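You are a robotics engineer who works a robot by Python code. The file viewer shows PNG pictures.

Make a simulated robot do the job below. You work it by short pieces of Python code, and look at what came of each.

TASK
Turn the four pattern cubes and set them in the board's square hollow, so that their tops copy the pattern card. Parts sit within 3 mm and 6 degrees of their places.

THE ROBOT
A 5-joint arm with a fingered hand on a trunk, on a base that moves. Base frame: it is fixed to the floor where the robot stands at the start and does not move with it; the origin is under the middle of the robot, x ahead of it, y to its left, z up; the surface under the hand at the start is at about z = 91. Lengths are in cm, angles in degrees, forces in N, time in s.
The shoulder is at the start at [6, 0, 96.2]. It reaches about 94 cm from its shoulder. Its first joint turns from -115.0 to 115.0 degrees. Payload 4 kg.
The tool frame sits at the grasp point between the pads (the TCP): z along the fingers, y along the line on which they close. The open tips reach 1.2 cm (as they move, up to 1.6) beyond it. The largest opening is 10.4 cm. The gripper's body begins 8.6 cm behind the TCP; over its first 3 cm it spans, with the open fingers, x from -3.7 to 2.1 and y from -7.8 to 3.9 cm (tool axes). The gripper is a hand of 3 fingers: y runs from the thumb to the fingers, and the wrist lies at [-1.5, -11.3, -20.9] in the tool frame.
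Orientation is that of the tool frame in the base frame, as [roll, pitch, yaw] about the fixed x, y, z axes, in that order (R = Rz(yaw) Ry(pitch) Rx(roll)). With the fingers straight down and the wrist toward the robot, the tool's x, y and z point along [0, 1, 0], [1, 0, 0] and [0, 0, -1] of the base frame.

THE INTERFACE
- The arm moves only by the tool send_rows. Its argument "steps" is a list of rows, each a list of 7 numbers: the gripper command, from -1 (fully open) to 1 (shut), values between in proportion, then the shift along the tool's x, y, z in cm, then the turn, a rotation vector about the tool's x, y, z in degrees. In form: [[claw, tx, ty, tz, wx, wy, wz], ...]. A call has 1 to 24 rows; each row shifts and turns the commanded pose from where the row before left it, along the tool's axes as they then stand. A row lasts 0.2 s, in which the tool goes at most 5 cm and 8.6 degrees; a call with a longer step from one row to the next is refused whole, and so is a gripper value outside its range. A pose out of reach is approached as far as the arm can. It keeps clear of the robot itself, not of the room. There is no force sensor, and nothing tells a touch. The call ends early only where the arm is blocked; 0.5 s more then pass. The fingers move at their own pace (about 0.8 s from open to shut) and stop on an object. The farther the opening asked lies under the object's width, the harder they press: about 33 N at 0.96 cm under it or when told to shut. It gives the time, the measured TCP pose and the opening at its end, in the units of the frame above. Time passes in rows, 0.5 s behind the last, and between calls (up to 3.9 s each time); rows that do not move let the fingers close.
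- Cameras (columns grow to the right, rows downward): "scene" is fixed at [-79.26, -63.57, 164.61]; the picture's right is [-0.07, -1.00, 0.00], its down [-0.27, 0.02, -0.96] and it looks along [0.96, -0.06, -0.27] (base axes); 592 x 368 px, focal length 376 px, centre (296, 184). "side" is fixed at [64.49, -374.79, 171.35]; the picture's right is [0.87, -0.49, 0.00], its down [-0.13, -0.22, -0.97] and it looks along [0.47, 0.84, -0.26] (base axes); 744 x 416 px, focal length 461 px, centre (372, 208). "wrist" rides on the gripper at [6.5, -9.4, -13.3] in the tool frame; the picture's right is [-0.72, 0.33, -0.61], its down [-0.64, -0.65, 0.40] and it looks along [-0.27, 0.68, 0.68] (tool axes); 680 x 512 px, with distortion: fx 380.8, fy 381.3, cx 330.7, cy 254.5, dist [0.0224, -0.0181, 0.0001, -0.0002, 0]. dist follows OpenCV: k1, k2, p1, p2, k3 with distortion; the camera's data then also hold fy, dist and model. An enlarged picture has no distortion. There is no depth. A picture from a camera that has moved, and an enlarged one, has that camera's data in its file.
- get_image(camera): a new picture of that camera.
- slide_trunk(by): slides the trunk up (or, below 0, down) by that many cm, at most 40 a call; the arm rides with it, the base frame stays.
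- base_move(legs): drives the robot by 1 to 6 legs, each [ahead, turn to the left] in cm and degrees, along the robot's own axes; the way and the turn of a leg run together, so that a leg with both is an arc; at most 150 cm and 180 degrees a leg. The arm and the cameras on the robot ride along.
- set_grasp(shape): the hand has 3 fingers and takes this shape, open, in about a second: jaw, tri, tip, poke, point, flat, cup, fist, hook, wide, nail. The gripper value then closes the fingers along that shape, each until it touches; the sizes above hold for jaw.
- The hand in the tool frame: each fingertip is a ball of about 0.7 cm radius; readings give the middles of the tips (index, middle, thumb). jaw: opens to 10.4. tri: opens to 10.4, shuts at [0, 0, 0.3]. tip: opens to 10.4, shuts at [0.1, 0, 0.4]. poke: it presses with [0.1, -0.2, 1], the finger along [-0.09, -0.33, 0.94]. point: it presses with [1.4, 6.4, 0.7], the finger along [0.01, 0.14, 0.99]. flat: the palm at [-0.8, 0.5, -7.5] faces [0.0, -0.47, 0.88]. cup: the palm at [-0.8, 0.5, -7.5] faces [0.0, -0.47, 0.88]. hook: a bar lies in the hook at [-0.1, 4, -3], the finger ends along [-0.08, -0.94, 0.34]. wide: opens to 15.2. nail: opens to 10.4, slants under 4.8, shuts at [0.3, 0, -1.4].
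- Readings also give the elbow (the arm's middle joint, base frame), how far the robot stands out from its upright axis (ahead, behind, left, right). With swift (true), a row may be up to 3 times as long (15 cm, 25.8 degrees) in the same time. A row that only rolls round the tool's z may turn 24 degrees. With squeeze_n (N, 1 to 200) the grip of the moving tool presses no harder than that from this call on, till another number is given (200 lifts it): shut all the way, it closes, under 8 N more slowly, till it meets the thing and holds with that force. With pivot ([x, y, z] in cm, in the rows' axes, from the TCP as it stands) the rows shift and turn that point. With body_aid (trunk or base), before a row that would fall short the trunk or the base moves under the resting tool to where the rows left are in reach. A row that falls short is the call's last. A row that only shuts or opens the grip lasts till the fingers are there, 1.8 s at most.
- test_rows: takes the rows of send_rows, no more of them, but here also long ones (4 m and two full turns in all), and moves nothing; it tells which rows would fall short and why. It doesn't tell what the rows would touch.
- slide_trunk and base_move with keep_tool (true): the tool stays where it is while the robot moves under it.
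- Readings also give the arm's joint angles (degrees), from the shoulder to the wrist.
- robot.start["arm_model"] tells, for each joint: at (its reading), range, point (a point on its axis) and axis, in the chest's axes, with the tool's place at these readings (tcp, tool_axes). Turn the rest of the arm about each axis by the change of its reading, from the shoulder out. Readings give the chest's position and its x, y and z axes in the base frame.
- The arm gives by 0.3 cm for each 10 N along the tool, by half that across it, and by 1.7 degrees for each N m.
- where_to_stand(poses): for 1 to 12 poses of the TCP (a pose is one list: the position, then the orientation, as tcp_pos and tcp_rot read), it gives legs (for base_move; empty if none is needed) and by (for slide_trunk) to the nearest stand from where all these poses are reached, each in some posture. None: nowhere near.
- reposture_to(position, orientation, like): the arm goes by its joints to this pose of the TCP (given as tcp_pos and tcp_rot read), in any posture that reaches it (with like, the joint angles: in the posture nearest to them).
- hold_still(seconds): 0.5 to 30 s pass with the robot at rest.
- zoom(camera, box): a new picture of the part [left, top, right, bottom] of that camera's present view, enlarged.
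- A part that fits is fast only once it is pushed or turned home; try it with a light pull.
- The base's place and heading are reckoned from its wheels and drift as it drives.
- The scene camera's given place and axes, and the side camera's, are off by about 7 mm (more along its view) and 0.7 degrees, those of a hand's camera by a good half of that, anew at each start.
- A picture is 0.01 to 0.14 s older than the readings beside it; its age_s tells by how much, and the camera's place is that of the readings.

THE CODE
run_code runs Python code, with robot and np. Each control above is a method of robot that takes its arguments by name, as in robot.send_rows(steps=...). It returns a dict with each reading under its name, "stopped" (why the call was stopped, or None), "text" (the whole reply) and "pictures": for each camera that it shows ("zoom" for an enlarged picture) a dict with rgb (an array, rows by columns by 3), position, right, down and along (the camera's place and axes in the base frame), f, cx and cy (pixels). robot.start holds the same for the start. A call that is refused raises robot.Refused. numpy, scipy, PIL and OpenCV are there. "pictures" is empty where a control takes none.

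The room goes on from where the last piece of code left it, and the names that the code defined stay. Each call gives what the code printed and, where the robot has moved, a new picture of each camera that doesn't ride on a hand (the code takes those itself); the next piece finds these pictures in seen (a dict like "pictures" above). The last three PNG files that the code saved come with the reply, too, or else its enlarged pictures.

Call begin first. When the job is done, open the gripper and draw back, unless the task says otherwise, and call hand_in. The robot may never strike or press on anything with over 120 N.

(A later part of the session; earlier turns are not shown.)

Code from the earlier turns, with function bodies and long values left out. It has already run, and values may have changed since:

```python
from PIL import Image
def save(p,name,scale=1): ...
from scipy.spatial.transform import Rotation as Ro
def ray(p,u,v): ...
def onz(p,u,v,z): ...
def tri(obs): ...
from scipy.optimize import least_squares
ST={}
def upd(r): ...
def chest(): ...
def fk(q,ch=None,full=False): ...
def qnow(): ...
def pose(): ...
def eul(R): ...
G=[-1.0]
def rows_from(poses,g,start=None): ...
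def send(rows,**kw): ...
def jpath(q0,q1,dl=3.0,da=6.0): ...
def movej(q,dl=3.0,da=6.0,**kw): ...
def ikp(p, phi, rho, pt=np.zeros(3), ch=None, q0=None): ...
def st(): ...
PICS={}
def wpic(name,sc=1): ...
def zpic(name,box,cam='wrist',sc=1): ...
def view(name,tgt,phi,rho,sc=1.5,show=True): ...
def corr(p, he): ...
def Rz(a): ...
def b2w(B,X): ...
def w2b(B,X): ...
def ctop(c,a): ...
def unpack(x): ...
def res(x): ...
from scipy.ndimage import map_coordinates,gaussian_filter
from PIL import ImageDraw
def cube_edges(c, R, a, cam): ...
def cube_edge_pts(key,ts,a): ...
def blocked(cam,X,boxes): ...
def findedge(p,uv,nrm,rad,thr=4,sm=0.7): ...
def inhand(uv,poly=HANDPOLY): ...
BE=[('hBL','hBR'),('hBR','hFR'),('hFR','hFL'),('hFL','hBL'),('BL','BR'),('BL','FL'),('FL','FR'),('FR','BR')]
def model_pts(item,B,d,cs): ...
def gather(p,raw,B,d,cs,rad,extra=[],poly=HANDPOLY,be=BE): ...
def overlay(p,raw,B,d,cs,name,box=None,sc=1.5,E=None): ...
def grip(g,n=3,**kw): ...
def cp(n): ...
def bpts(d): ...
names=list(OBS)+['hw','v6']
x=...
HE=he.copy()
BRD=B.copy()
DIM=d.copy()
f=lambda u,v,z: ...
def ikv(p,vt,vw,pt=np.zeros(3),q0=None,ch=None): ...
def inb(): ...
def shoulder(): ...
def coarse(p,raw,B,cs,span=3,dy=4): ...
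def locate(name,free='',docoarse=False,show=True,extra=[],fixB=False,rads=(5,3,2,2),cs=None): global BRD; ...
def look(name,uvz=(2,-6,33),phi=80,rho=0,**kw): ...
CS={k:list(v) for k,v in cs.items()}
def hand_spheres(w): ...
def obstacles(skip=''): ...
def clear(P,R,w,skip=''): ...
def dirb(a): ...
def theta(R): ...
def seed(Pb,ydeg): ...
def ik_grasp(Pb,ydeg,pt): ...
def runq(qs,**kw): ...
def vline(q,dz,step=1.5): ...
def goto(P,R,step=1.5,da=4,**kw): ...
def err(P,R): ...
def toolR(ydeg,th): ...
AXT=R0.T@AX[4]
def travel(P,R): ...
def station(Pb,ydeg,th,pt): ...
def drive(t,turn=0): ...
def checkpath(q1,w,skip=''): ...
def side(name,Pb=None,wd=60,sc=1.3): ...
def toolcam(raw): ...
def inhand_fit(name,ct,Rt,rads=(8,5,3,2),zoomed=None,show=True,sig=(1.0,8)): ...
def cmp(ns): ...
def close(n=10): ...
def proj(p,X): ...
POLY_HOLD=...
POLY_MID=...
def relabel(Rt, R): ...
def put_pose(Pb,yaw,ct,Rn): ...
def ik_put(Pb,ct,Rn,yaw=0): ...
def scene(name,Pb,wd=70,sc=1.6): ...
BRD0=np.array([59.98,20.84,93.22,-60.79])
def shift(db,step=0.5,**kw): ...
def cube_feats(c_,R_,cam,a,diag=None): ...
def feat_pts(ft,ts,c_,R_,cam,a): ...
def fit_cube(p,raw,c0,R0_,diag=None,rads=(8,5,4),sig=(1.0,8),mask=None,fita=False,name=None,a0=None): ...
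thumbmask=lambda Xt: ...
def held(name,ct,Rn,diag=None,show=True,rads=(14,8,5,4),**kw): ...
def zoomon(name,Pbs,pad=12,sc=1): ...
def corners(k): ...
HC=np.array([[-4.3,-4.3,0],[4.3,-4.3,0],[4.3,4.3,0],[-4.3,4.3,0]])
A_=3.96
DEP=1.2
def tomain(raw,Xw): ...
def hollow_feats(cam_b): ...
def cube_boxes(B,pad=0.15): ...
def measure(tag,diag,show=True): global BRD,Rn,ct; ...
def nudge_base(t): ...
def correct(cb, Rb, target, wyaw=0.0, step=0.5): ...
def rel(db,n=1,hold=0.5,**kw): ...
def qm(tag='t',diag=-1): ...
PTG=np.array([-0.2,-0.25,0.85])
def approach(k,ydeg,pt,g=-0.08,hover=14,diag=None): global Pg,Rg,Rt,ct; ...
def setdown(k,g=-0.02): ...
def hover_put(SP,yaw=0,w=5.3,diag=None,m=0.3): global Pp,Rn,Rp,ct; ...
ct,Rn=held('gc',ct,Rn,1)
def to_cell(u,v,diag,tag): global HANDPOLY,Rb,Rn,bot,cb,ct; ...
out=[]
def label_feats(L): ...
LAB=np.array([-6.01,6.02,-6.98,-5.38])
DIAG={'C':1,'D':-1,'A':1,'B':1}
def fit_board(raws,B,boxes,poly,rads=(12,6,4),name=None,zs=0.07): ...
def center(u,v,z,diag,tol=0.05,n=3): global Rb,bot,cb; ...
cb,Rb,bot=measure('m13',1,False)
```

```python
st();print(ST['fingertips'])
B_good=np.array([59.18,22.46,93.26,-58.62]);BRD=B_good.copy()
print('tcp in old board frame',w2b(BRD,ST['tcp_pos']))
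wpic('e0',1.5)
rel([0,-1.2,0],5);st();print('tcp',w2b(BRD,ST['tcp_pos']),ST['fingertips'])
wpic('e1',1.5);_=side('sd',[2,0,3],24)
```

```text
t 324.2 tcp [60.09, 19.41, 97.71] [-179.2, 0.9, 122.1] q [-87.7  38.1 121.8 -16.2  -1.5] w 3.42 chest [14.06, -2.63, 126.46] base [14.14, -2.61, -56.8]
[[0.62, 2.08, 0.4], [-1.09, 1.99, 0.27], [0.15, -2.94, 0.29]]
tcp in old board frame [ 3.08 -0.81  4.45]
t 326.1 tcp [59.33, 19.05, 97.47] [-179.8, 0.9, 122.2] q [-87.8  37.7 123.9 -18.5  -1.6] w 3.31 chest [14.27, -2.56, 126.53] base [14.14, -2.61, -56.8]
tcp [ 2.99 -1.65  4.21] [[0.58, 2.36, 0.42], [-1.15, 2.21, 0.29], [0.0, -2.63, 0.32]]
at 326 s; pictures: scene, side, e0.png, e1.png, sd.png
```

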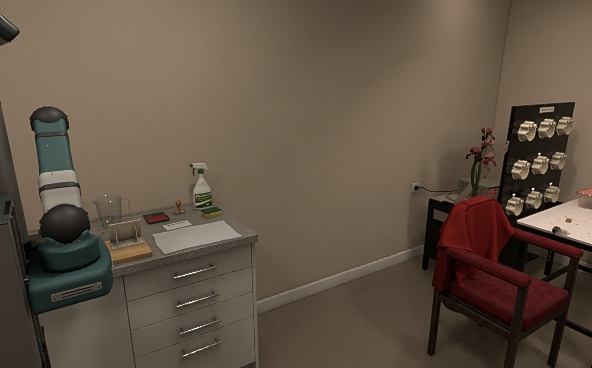

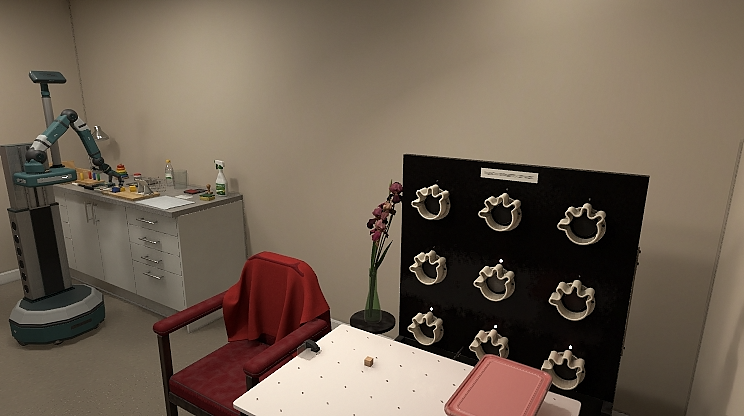

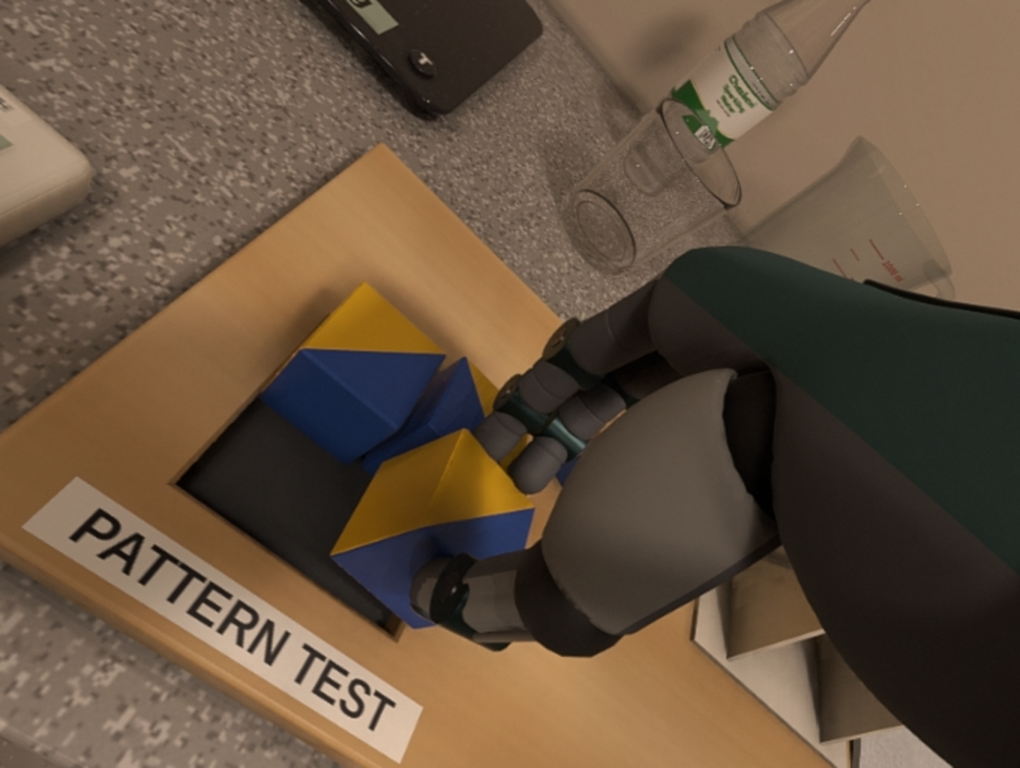

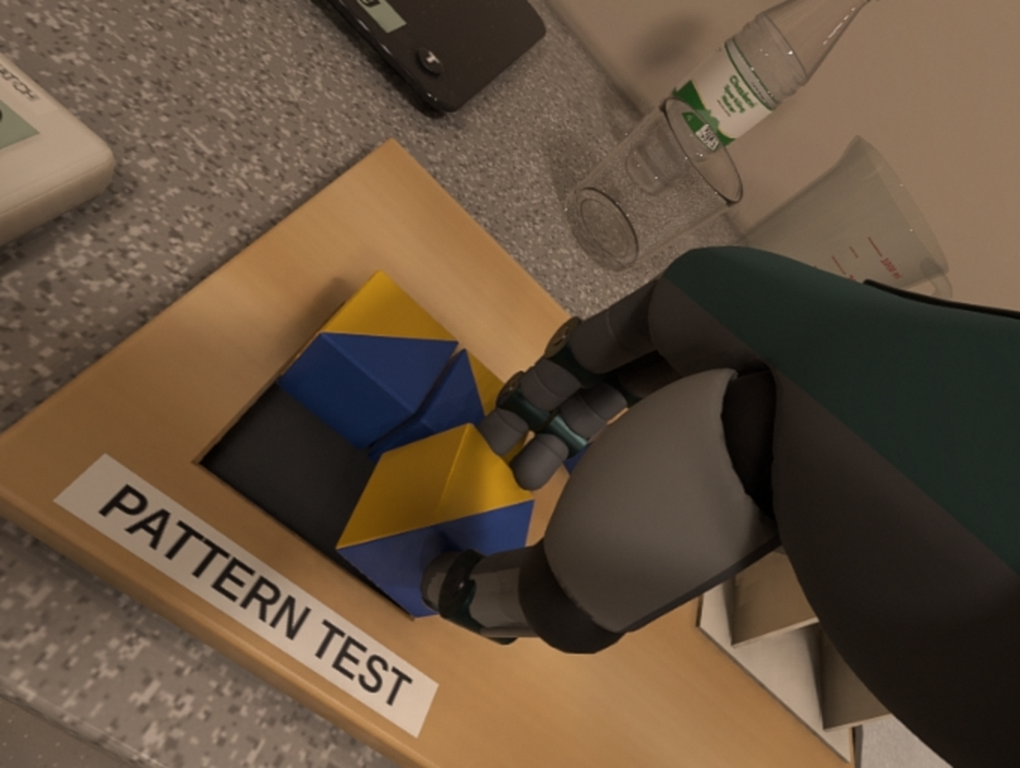

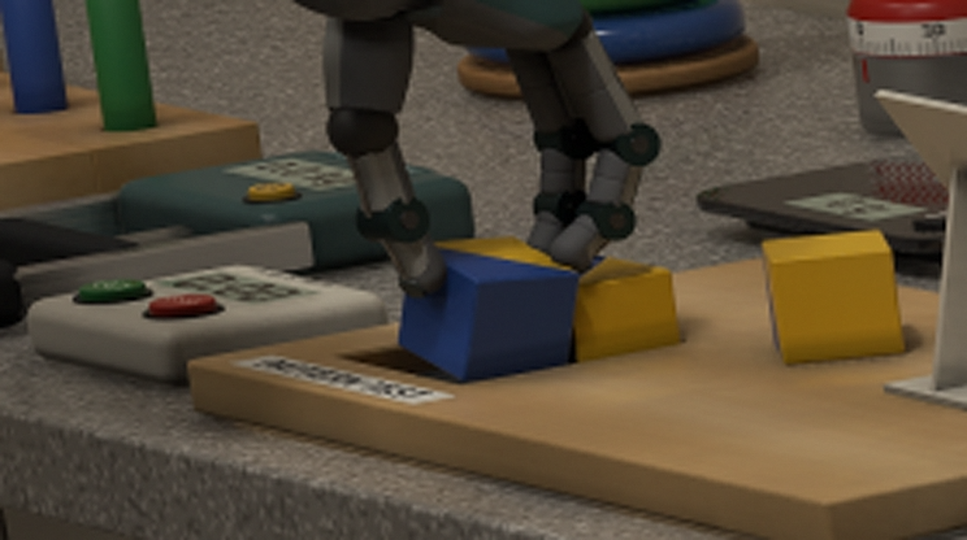

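```python
def board_feats(raw,cbm):
    if raw['f']/380<1.2:
        bp=bpts(DIM);return [((np.array(bp[a]),np.array(bp[b])),0.3,None) for a,b in BE[4:]]+[(s_,0.5,None) for s_,w in label_feats(LAB)]
    F=[(s_,w,None) for s_,w in hollow_feats(cbm)+label_feats(LAB)]
    for k,c in CS.items():
        if len(c)>3:
            cc=np.array([c[0],c[1],c[3]+A_/2]);Rc=Rz(c[2])
            for ft in cube_feats(cc,Rc,cbm,A_,DIAG[k]):
                if ft[0]=='d' or (ft[0]=='s' and ft[1][0]!=2 and ft[1][4]==1):
                    a,b=feat_pts(ft,[0.08,0.92],cc,Rc,cbm,A_);F.append(((a,b),0.4,k))
    return F
rob=lambda r:np.sign(r)*np.sqrt(np.log1p(r*r))
def fit_board(raws,B,boxes,poly,rads=(6,4,3),name=None,zs=0.1):
    x=np.zeros(10);B=np.array(B,float);B[2]=93.27;keys=list(CS)
    def samples(raw,x):
        p=corr(raw,HE+x[4:]);Bx=B+x[:4];cam=p['position'];out=[];H,W=raw['rgb'].shape[:2]
        for (a,b),w,own in board_feats(raw,w2b(Bx,cam)):
            Pb=a+(b-a)*np.linspace(0.04,0.96,30 if np.linalg.norm(b-a)>5 else 14)[:,None];Xw=b2w(Bx,Pb)
            k=(Xw-cam)@p['along']>1.5
            if k.sum()<4:continue
            Pb=Pb[k];Xw=Xw[k];uv=proj(p,Xw);t=np.gradient(uv,axis=0);t/=np.linalg.norm(t,axis=1)[:,None];n=np.stack([-t[:,1],t[:,0]],1)
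            bx=[b_ for i,b_ in enumerate(boxes) if not(own is not None and i==keys.index(own))]
            ok=~blocked(cam,Xw,bx)&~inhand(tomain(raw,Xw),poly)&(uv[:,0]>5)&(uv[:,0]<W-6)&(uv[:,1]>5)&(uv[:,1]<H-6)
            if ok.sum()>=3:out.append((Pb[ok],uv[ok],n[ok],w))
        return out
    # coarse search
    SS=[]
    for raw in raws:
        S=samples(raw,x);sg=2.0 if raw['f']>450 else 1.0;im=raw['rgb'].astype(float)
        gx=np.stack([gaussian_filter(im[...,k],sg,order=(0,1)) for k in range(3)],-1)*sg;gy=np.stack([gaussian_filter(im[...,k],sg,order=(1,0)) for k in range(3)],-1)*sg
        SS.append((corr(raw,HE),np.vstack([q[0] for q in S]),np.vstack([q[2] for q in S]),np.concatenate([np.full(len(q[0]),q[3]) for q in S]),gx,gy))
    best=(-1,None);g=np.arange(-0.56,0.57,0.07)
    for dz in(-0.2,0,0.2):
        for dx in g:
            for dy in g:
                sc=0
                for p,Pb,n,w,gx,gy in SS:
                    uv=np.round(proj(p,b2w(B+[dx,dy,dz,0],Pb))).astype(int);i=np.clip(uv[:,1],0,gx.shape[0]-1);j=np.clip(uv[:,0],0,gx.shape[1]-1)
                    sc+=(w*np.sqrt(np.linalg.norm(gx[i,j]*n[:,:1]+gy[i,j]*n[:,1:],axis=1))).sum()
                if sc>best[0]:best=(sc,[dx,dy,dz])
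    x[:3]=best[1]
    for rad in rads:
        E=[];tot=0
        for raw in raws:
            for Pb,uv,n,w in samples(raw,x):
                e,ok=findedge(raw,uv,n,rad if raw['f']>450 else max(2,rad/2),thr=2.5,sm=1.0);tot+=len(Pb)
                if ok.sum()>=3:E.append((raw,Pb[ok],e[ok],n[ok],w))
        def px(x):return [((proj(corr(raw,HE+x[4:]),b2w(B+x[:4],Pb))-e)*n).sum(1) for raw,Pb,e,n,w in E]
        def f(x):return np.r_[np.concatenate([rob(o/1.0)*q[4] for o,q in zip(px(x),E)]),x[:4]/[1,1,zs,1],x[4:]/[.01,.01,.01,.1,.1,.1]]
        x=least_squares(f,x).x
    rr=np.abs(np.concatenate(px(x)));global QUAL;QUAL=float((rr<1.0).sum()/tot)
    if name:
        raw=raws[0];p=corr(raw,HE+x[4:]);sc=1.4;im=Image.fromarray(raw['rgb']);im=im.resize((int(im.width*sc),int(im.height*sc)),Image.LANCZOS);dr=ImageDraw.Draw(im)
        g=lambda uv:[((u+0.5)*sc,(v+0.5)*sc) for u,v in uv]
        for (a,b),w,o in board_feats(raw,w2b(B+x[:4],p['position'])):dr.line(g(proj(p,b2w(B+x[:4],[a,b]))),fill=(0,255,0))
        for rw,Pb,e,n,w in E:
            if rw is raw:
                for u,v in g(e):dr.ellipse([u-1,v-1,u+1,v+1],fill=(255,255,255))
        im.save(name+'.png')
    return B+x[:4],x[4:],(round(float(np.median(rr)),2),round(QUAL,2)),len(rr)
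# held cube: start from clicked corners
raw=PICS['e1'];p=toolcam(raw)
cl={(-1,1,1):(471,424),(-1,-1,1):(441,524),(1,1,1):(533,501),(-1,-1,-1):(337,548),(-1,1,-1):(381,456),(1,-1,-1):(416,617)}
Rn0=Rn.copy();ct0=ct.copy()
def f(x):
    R=Ro.from_rotvec(x[3:],degrees=True).as_matrix()@Rn0
    return np.concatenate([proj(p,R@(np.array(k)*(A_/2-0.04))+ct0+x[:3])[0]-((np.array(v)+.5)/1.5-.5) for k,v in cl.items()])
r=least_squares(f,np.zeros(6));print(r.x,np.abs(r.fun).max())
ct=ct0+r.x[:3];Rn=Ro.from_rotvec(r.x[3:],degrees=True).as_matrix()@Rn0
BRD=B_good.copy()
cb,Rb,bot=measure('m14',1);print(BRD)
crn=np.array([[i,j,-1] for i in(-1,1) for j in(-1,1)])*A_/2@Rb.T+cb;print(crn)
print('tips in cube frame',(np.array(ST['fingertips'])-ct)@Rn)
```

```text
[ 0.05  0.21  0.45  9.38 10.16 -4.82] 0.9545737883446463
m14 dB [ 0.    0.07 -0.05  0.02] med 0.09 (0.15, 1.0) 271 | ct [ 0.25 -0.41  2.11] | centre [ 2.69 -2.03  2.22] bottom [ 2.22 -2.28  0.31] rpy [-6.62 13.97  2.25] | tcp [ 3.05 -1.69  4.26]
[ 59.18  22.53  93.21 -58.6 ]
[[ 0.43 -4.32  1.01]
 [ 0.17 -0.39  0.56]
 [ 4.27 -4.17  0.05]
 [ 4.01 -0.24 -0.39]]
tips in cube frame [[-0.69  2.58  1.87]
 [ 0.94  2.32  2.41]
 [-0.28 -2.41  1.52]]
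at 326 s; pictures: m14c.png, m14h.png
```

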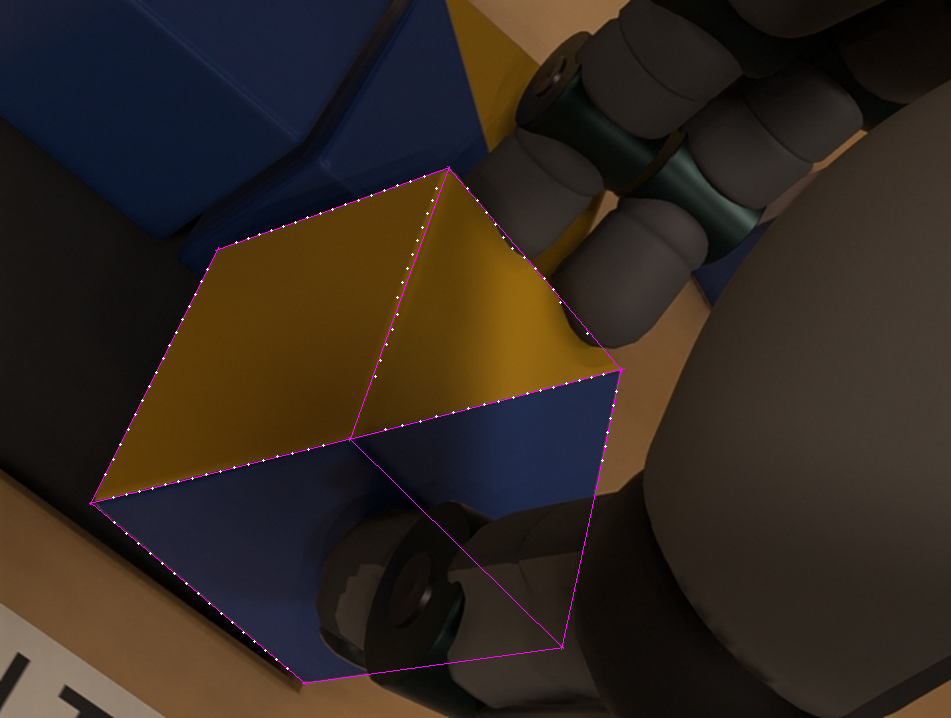

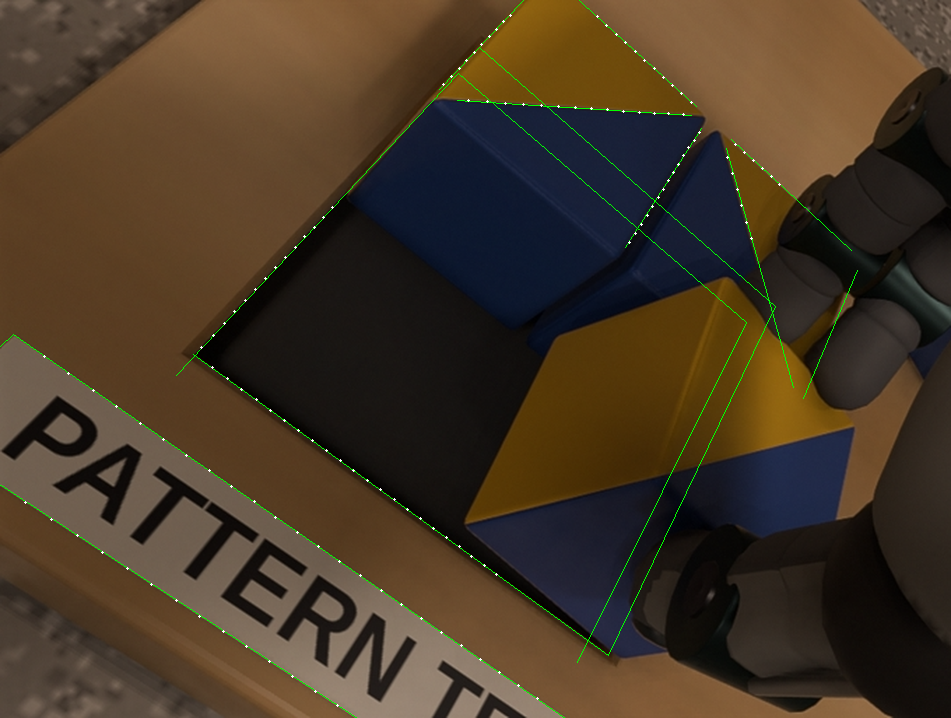

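```python
def crn_print():
    print('corners',(np.array([[i,j,-1] for i in(-1,1) for j in(-1,1)])*A_/2@Rb.T+cb).round(2).tolist(),'tips',((np.array(ST['fingertips'])-ct)@Rn@Rb.T+cb).round(2).tolist())
def pitch(deg,n=6):
    # turn about the arm plane's normal through the held cube's centre
    P0,R0_=fk(qnow());a=R0_@AXT;nrm=np.array([a[1],-a[0],0]);nrm/=np.linalg.norm(nrm);cw=P0+R0_@ct;ps=[]
    for k in range(1,n+1):
        R=Ro.from_rotvec(nrm*np.radians(deg)*k/n).as_matrix()@R0_;ps.append((cw-R@ct,R))
    send(rows_from(ps,G[0],start=(P0,R0_)));upd(robot.hold_still(seconds=0.5))
rel([-0.5,0,0],4);cb,Rb,bot=measure('m15',1,False);crn_print()
assert QUAL>0.7
pitch(-eul(Rb)[0]);cb,Rb,bot=measure('m16',1);crn_print();st()
_=side('sd',[2,0,3],24)
```

```text
m15 dB [ 0.01 -0.14  0.    0.02] med 0.1 (0.16, 0.99) 268 | ct [ 0.26 -0.41  2.12] | centre [ 2.41 -2.2   2.18] bottom [ 1.95 -2.45  0.27] rpy [-6.93 13.62  1.34] | tcp [ 2.66 -1.67  4.36]
corners [[0.13, -4.46, 0.97], [-0.07, -0.53, 0.51], [3.98, -4.37, 0.04], [3.77, -0.44, -0.43]] tips [[2.02, 0.57, 3.87], [3.75, 0.45, 4.03], [2.68, -4.41, 3.99]]
m16 dB [-0.08 -0.   -0.07 -0.02] med 0.12 (0.15, 0.97) 277 | ct [ 0.27 -0.42  2.12] | centre [ 2.47 -2.1   2.27] bottom [ 2.   -2.13  0.35] rpy [-0.18 13.73  2.66] | tcp [ 2.7  -1.76  4.53]
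corners [[0.18, -4.19, 0.83], [-0.01, -0.24, 0.82], [4.02, -4.01, -0.11], [3.83, -0.06, -0.12]] tips [[2.11, 0.46, 4.28], [3.84, 0.32, 4.41], [2.75, -4.5, 3.82]]
t 330.4 tcp [59.01, 19.16, 97.68] [173.4, 0.8, 122.0] q [-88.   38.2 128.4 -30.2  -1.1] w 3.31 chest [14.28, -2.57, 126.53] base [14.14, -2.61, -56.8]
at 330 s; pictures: scene, side, m16c.png, m16h.png, sd.png
```

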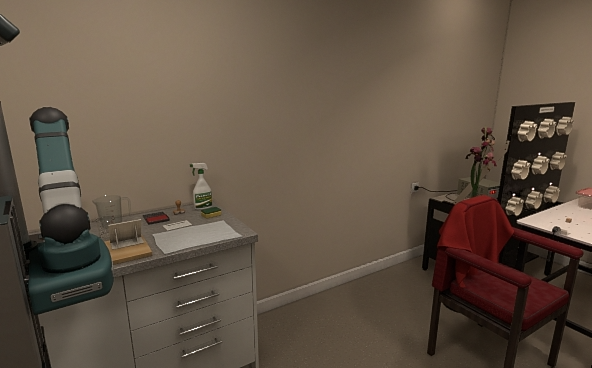

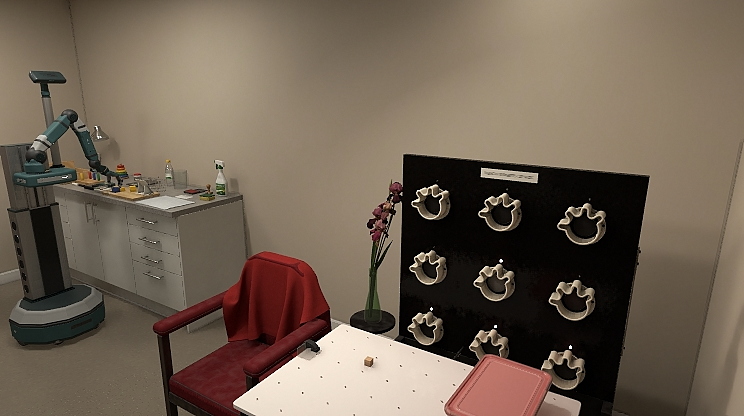

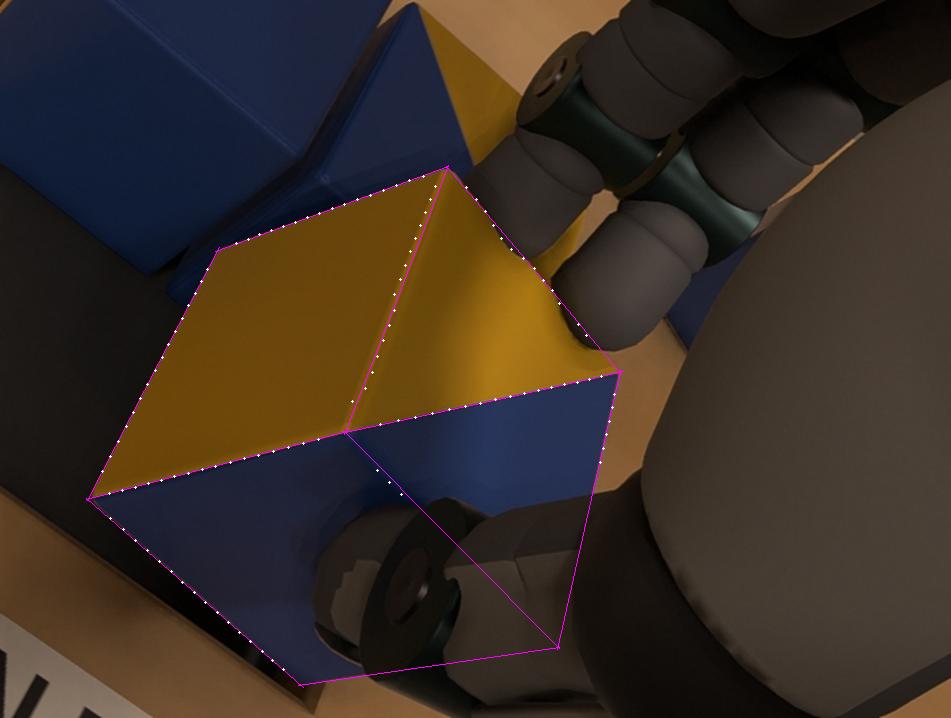

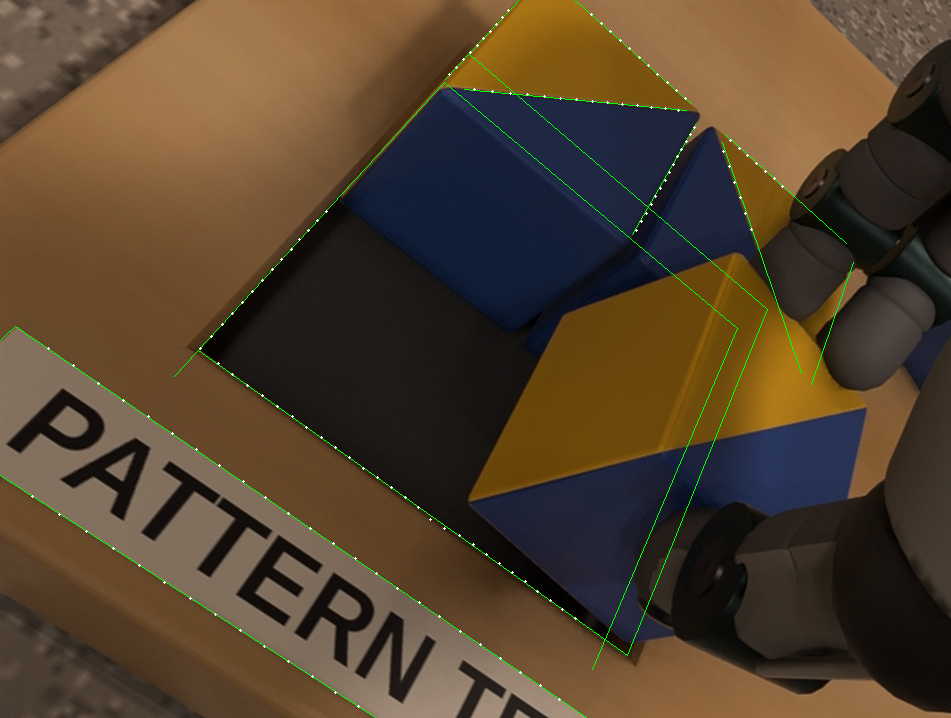

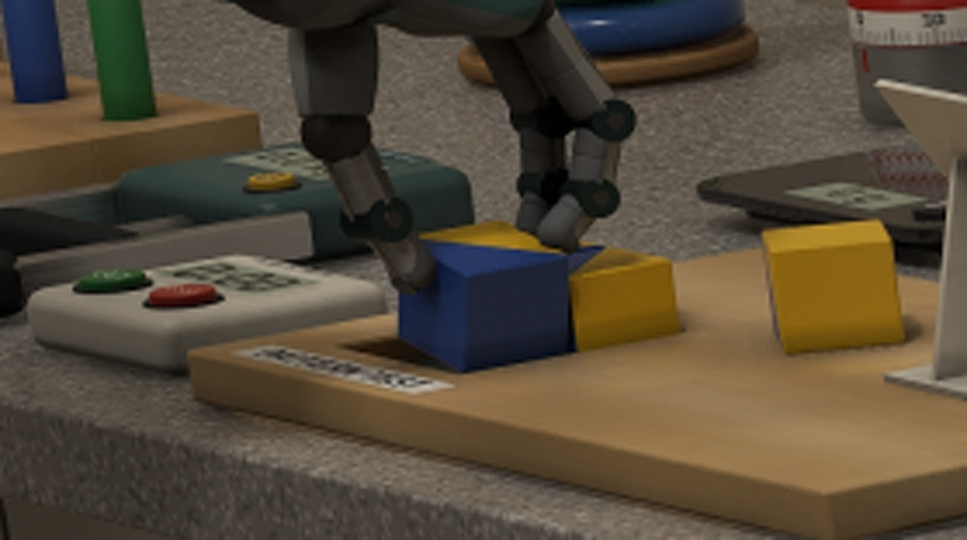

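```python
rel([-0.15,0.11,0],2);cb,Rb,bot=measure('m17',1,False);crn_print()
assert QUAL>0.7 and abs(bot[1]+2.0)<0.13
rel([0,0,-0.62],4);cb,Rb,bot=measure('m18',1);crn_print()
_=side('sd',[2,0,3],24)
```

```text
m17 dB [0.09 0.08 0.08 0.03] med 0.11 (0.16, 0.96) 266 | ct [ 0.33 -0.43  2.13] | centre [ 2.17 -2.06  2.24] bottom [ 1.69 -2.08  0.32] rpy [-0.12 14.14  1.36] | tcp [ 2.44 -1.84  4.47]
corners [[-0.18, -4.1, 0.81], [-0.28, -0.14, 0.8], [3.66, -4.01, -0.16], [3.56, -0.05, -0.17]] tips [[1.87, 0.51, 4.25], [3.55, 0.31, 4.36], [2.46, -4.41, 3.78]]
m18 dB [-0.05  0.02 -0.1  -0.12] med 0.11 (0.21, 0.93) 260 | ct [ 0.34 -0.43  2.14] | centre [ 2.23 -1.97  1.57] bottom [ 1.73 -2.01 -0.35] rpy [-0.49 14.83  2.61] | tcp [ 2.54 -1.74  3.89]
corners [[-0.09, -4.08, 0.17], [-0.28, -0.12, 0.14], [3.74, -3.9, -0.84], [3.55, 0.05, -0.87]] tips [[1.93, 0.59, 3.59], [3.62, 0.39, 3.7], [2.53, -4.33, 3.12]]
at 333 s; pictures: scene, side, m18c.png, m18h.png, sd.png
```

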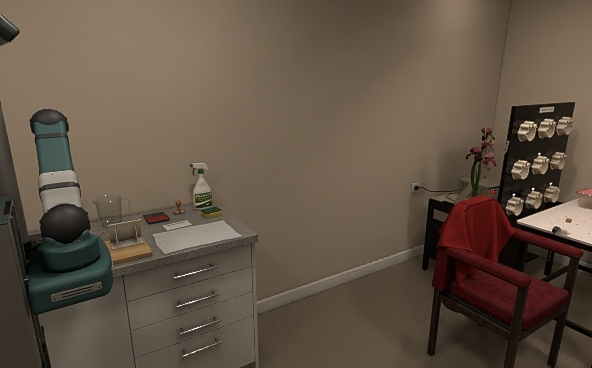

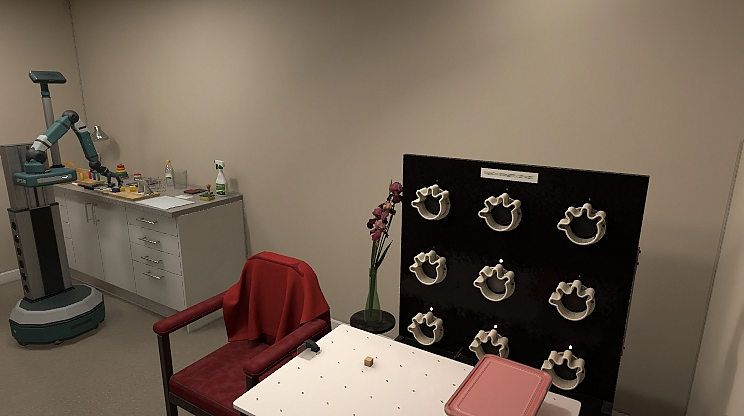

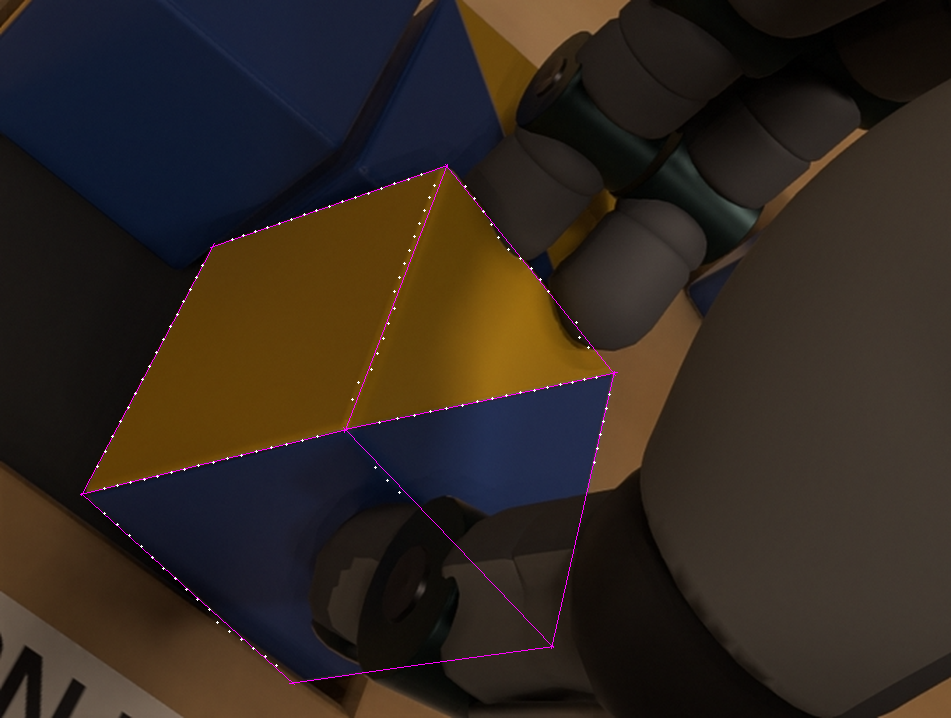

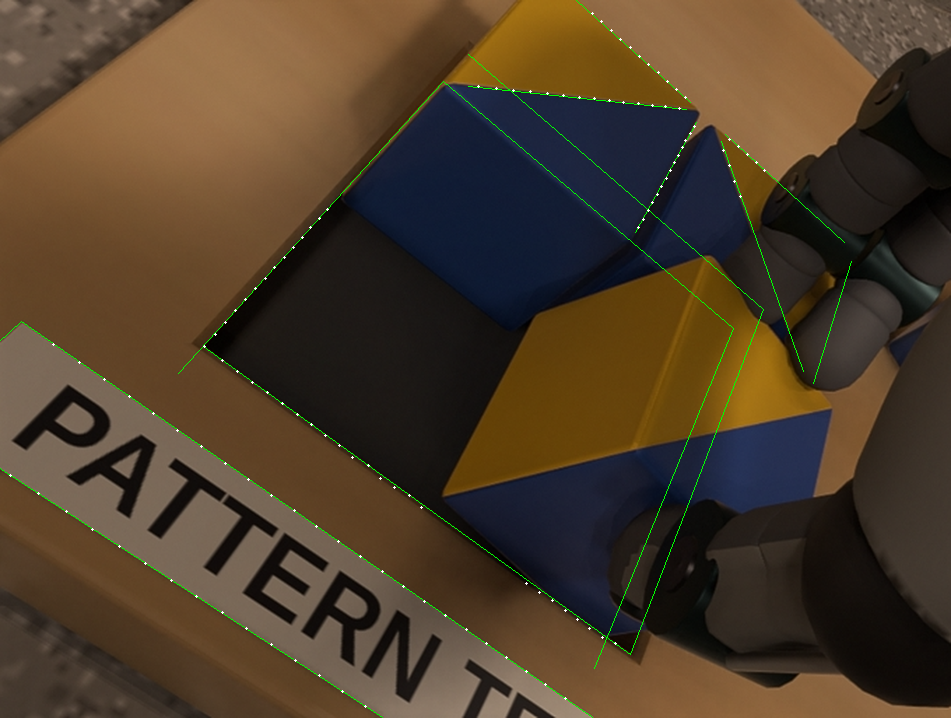

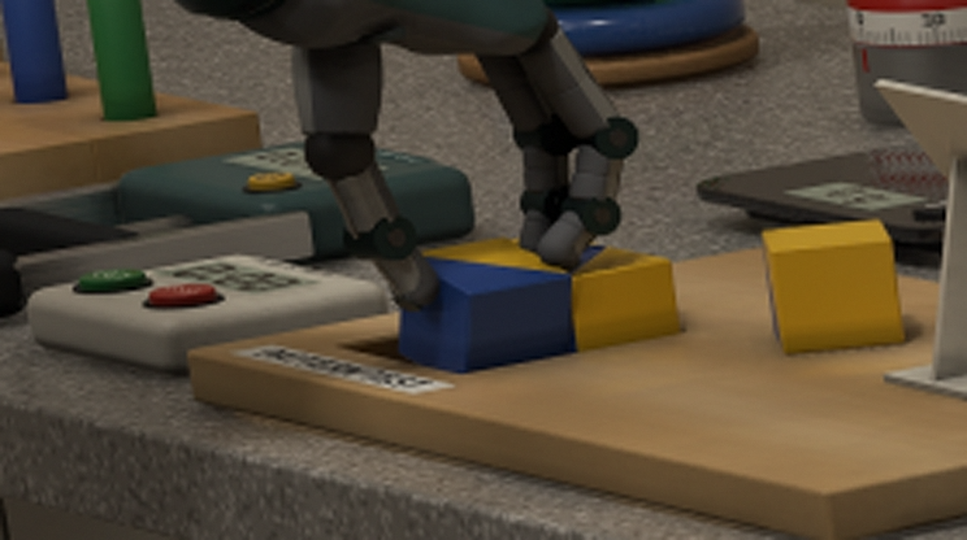

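```python
grip(0.05,2);upd(robot.hold_still(seconds=1));st();print(ST['fingertips'])
wpic('r1');_=side('sd',[2,0,3],24)
rel([0,0,3],4,0);rel([0,-2,10],5,0);st()
CS['A']=[1.7,-2.0,1,-DEP];HANDPOLY=POLY_MID
look('l19',(0,-2,31),82,0,free='ACD',show=False)
zoomon('z19',np.vstack([HC,HC+[0,0,2.8]]),sc=1.4);
```

```text
t 335.6 tcp [58.97, 19.41, 97.03] [173.4, 0.7, 122.1] q [-88.2  39.5 127.8 -30.9  -1. ] w 4.78 chest [14.27, -2.57, 126.53] base [14.14, -2.61, -56.8]
[[0.59, 3.16, 0.42], [-1.08, 3.11, 0.41], [-0.04, -3.31, 0.28]]
t 338.3 tcp [57.1, 18.42, 109.68] [173.4, 0.6, 122.1] q [-88.3  15.8 134.2 -13.6  -0.9] w 4.78 chest [14.27, -2.57, 126.52] base [14.14, -2.61, -56.8]
l19 B [ 59.22  22.46  93.21 -58.55] dB [ 0.08 -0.02  0.08  0.13] dv [ 0.   -0.   -0.01 -0.01 -0.   -0.01] med 0.09 n 145 {'A': [1.71, -2.07, 0.69, -1.2], 'C': [-2.11, 2.12, 0.48, -1.2], 'D': [2.1, 2.11, -0.09, -1.2]}
at 340 s; pictures: scene, side, sd.png, l19.png, z19.png
```

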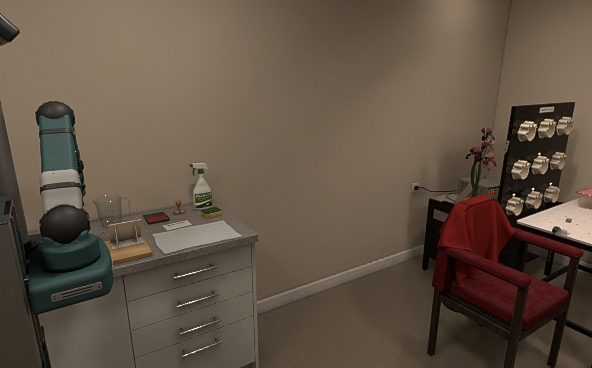

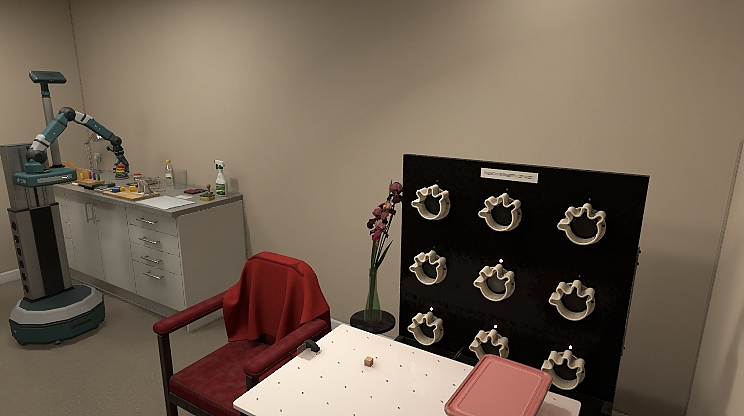

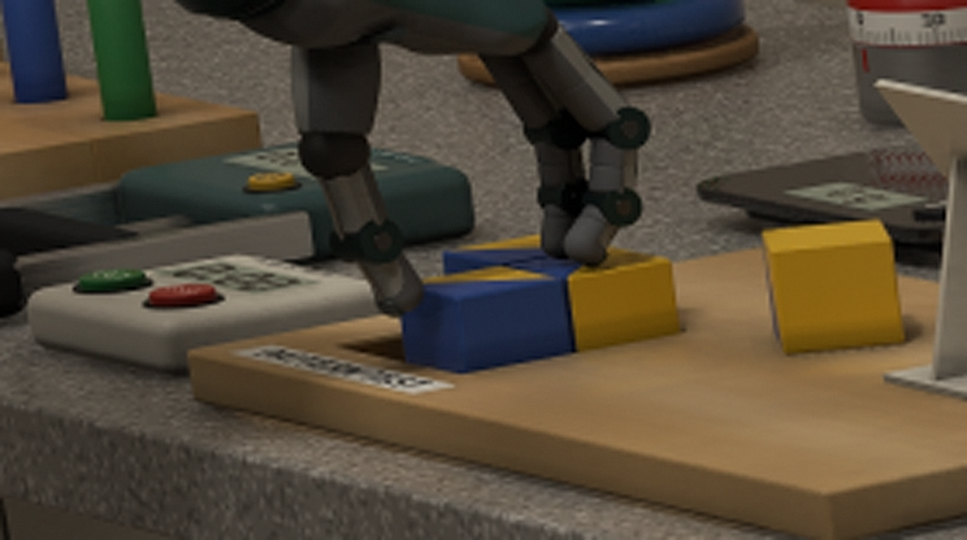

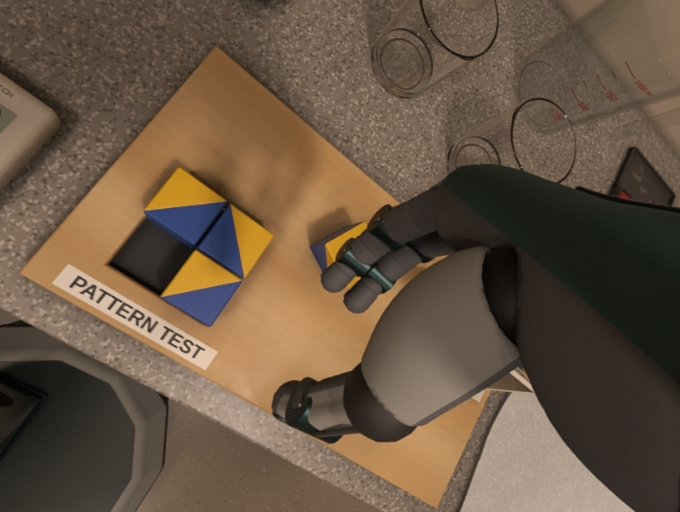

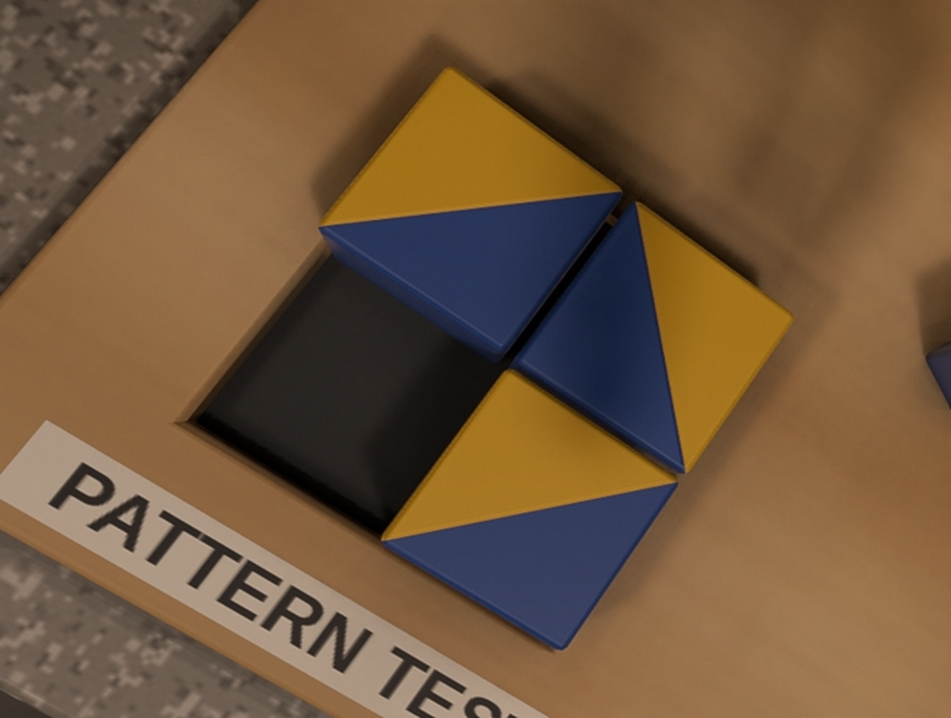

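```python
def top_fit(tag,ks,free_z=False,show=True):
    global BRD
    rh=zoomon(tag,np.vstack([HC,HC+[0,0,2.8],[[-6,-7,0],[6,-7,0]]]),pad=6);rw=robot.get_image(camera='wrist')['pictures']['wrist']
    save_cs={k:CS[k] for k in CS}
    boxes=cube_boxes(BRD,0.3);tmp={k:CS[k] for k in CS}
    for k in ks: CS[k]=CS[k][:3]
    B,dv,m,n=fit_board([rh,rw],BRD,boxes,POLY_MID);CS.update(tmp);BRD=B.copy();p=corr(rh,HE+dv);print(tag,'board',B,m,n)
    sc=1.5;im=Image.fromarray(rh['rgb']);im=im.resize((int(im.width*sc),int(im.height*sc)),Image.LANCZOS);dr=ImageDraw.Draw(im);g=lambda uv:[((u+0.5)*sc,(v+0.5)*sc) for u,v in uv]
    for k in ks:
        best=None;c=CS[k];others=[b for kk,b in zip(CS,cube_boxes(B,0.02)) if kk!=k]
        for du in(-.2,0,.2):
            for dv_ in(-.15,0,.15):
                try:o=fit_cube(p,rh,b2w(B,[c[0]+du,c[1]+dv_,A_/2-DEP]),Rz(B[3]+c[2]),DIAG[k],rads=(6,4,3),sig=([3,3,0.3 if free_z else 0.0003],[0.002,0.002,5]),mask=lambda X:(w2b(B,X)[:,2]<0.2)|blocked(p['position'],X,others))
                except Exception as ex: continue
                scv=o[4]/(0.15+o[3])
                if best is None or scv>best[0]:best=(scv,o)
        o=best[1];cc=w2b(B,o[0]);aa=eul(Rz(B[3]).T@o[1]);print(k,cc,aa,o[3:]);CS[k]=[cc[0],cc[1],aa[2],-DEP]
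        T=ctop(CS[k],A_)-[0,0,DEP];dr.line(g(proj(p,b2w(B,np.vstack([T,T[:1]])))),fill=(255,0,255));dr.line(g(proj(p,b2w(B,T[[3,1]] if DIAG[k]>0 else T[[0,2]]))),fill=(0,255,0))
    if show: im.save(tag+'.png')
CS['A']=[2.0,-2.05,0.5,-DEP]
top_fit('t1','CDA')
```

```text
t1 board [ 59.2   22.45  93.17 -58.56] (0.15, 0.9) 271
C [-2.11  2.15  0.78] [0.   0.   0.07] (0.1, 55)
D [2.11 2.15 0.78] [-0.    0.   -0.04] (0.08, 55)
A [ 2.08 -2.    0.78] [-0.   -0.    0.16] (0.23, 83)
at 340 s; pictures: t1.png
```

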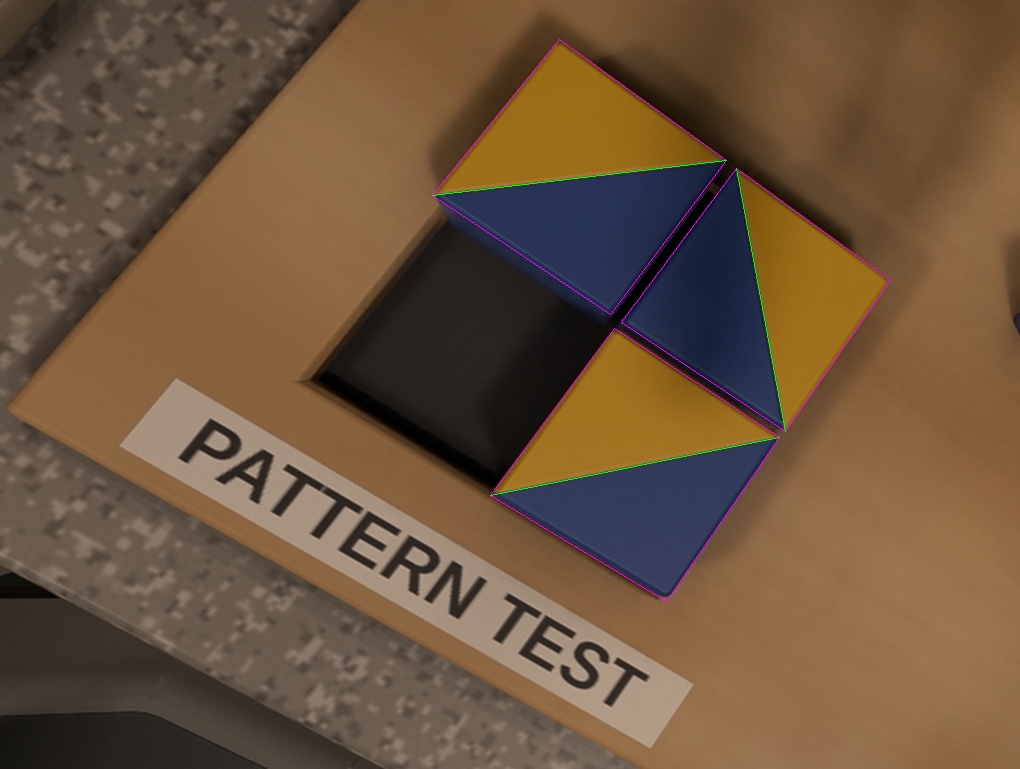

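```python
q,e=ikp(b2w(BRD,[2,-8,21]),65,0);movej(q)
c=CS['B'];yB=180+c[2];t=station([c[0],c[1],A_/2],yB,-44,PTG);print(t)
drive(t[0]+0.3);drive(0,8)
HANDPOLY=POLY_MID
look('l20',(10,-4,32),78,0,docoarse=True,free='B');inb()
c=CS['B'];yB=180+c[2];print(station([c[0],c[1],A_/2],yB,-44,PTG))
qg,e=ik_grasp([c[0],c[1],A_/2],yB,PTG);Pg,Rg=fk(qg);print(qg,e,'theta',theta(Rg),clear(Pg,Rg,5.5,'B'))
```

```text
(np.float64(24.322987875464953), np.float64(41.99521066285367))
base in board [ 23.48 -50.36] heading 1.96 shoulder [ 29.32 -50.53  33.25] tcp [27.28 -7.32 21.14]
base in board [ 23.49 -50.76] heading 9.96 shoulder [ 29.17 -49.68  33.25] tcp [21.24 -7.11 21.18]
l20 B [ 58.77  22.85  93.2  -58.26] dB [-0.43  0.4   0.03  0.3 ] dv [ 0.01 -0.   -0.02  0.12 -0.19  0.05] med 0.13 n 151 {'B': [10.13, 6.51, -26.23]}
base in board [ 23.78 -50.71] heading 9.56 shoulder [ 29.64 -49.61  33.24] tcp [16.3   0.27 15.89]
(np.float64(-0.9113748704518914), np.float64(41.43979741115653))
[-102.21   50.44  113.51  -37.9   -56.72] 6.128799520452234e-14 theta -42.52071957958981 {'D': (1.72, 'index'), 'C': (3.52, 'index'), 'board': (1.02, 'index'), 'counter': (3.02, 'index'), 'card': (3.81, 'thumb')}
at 347 s; pictures: scene, side, l20.png
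```

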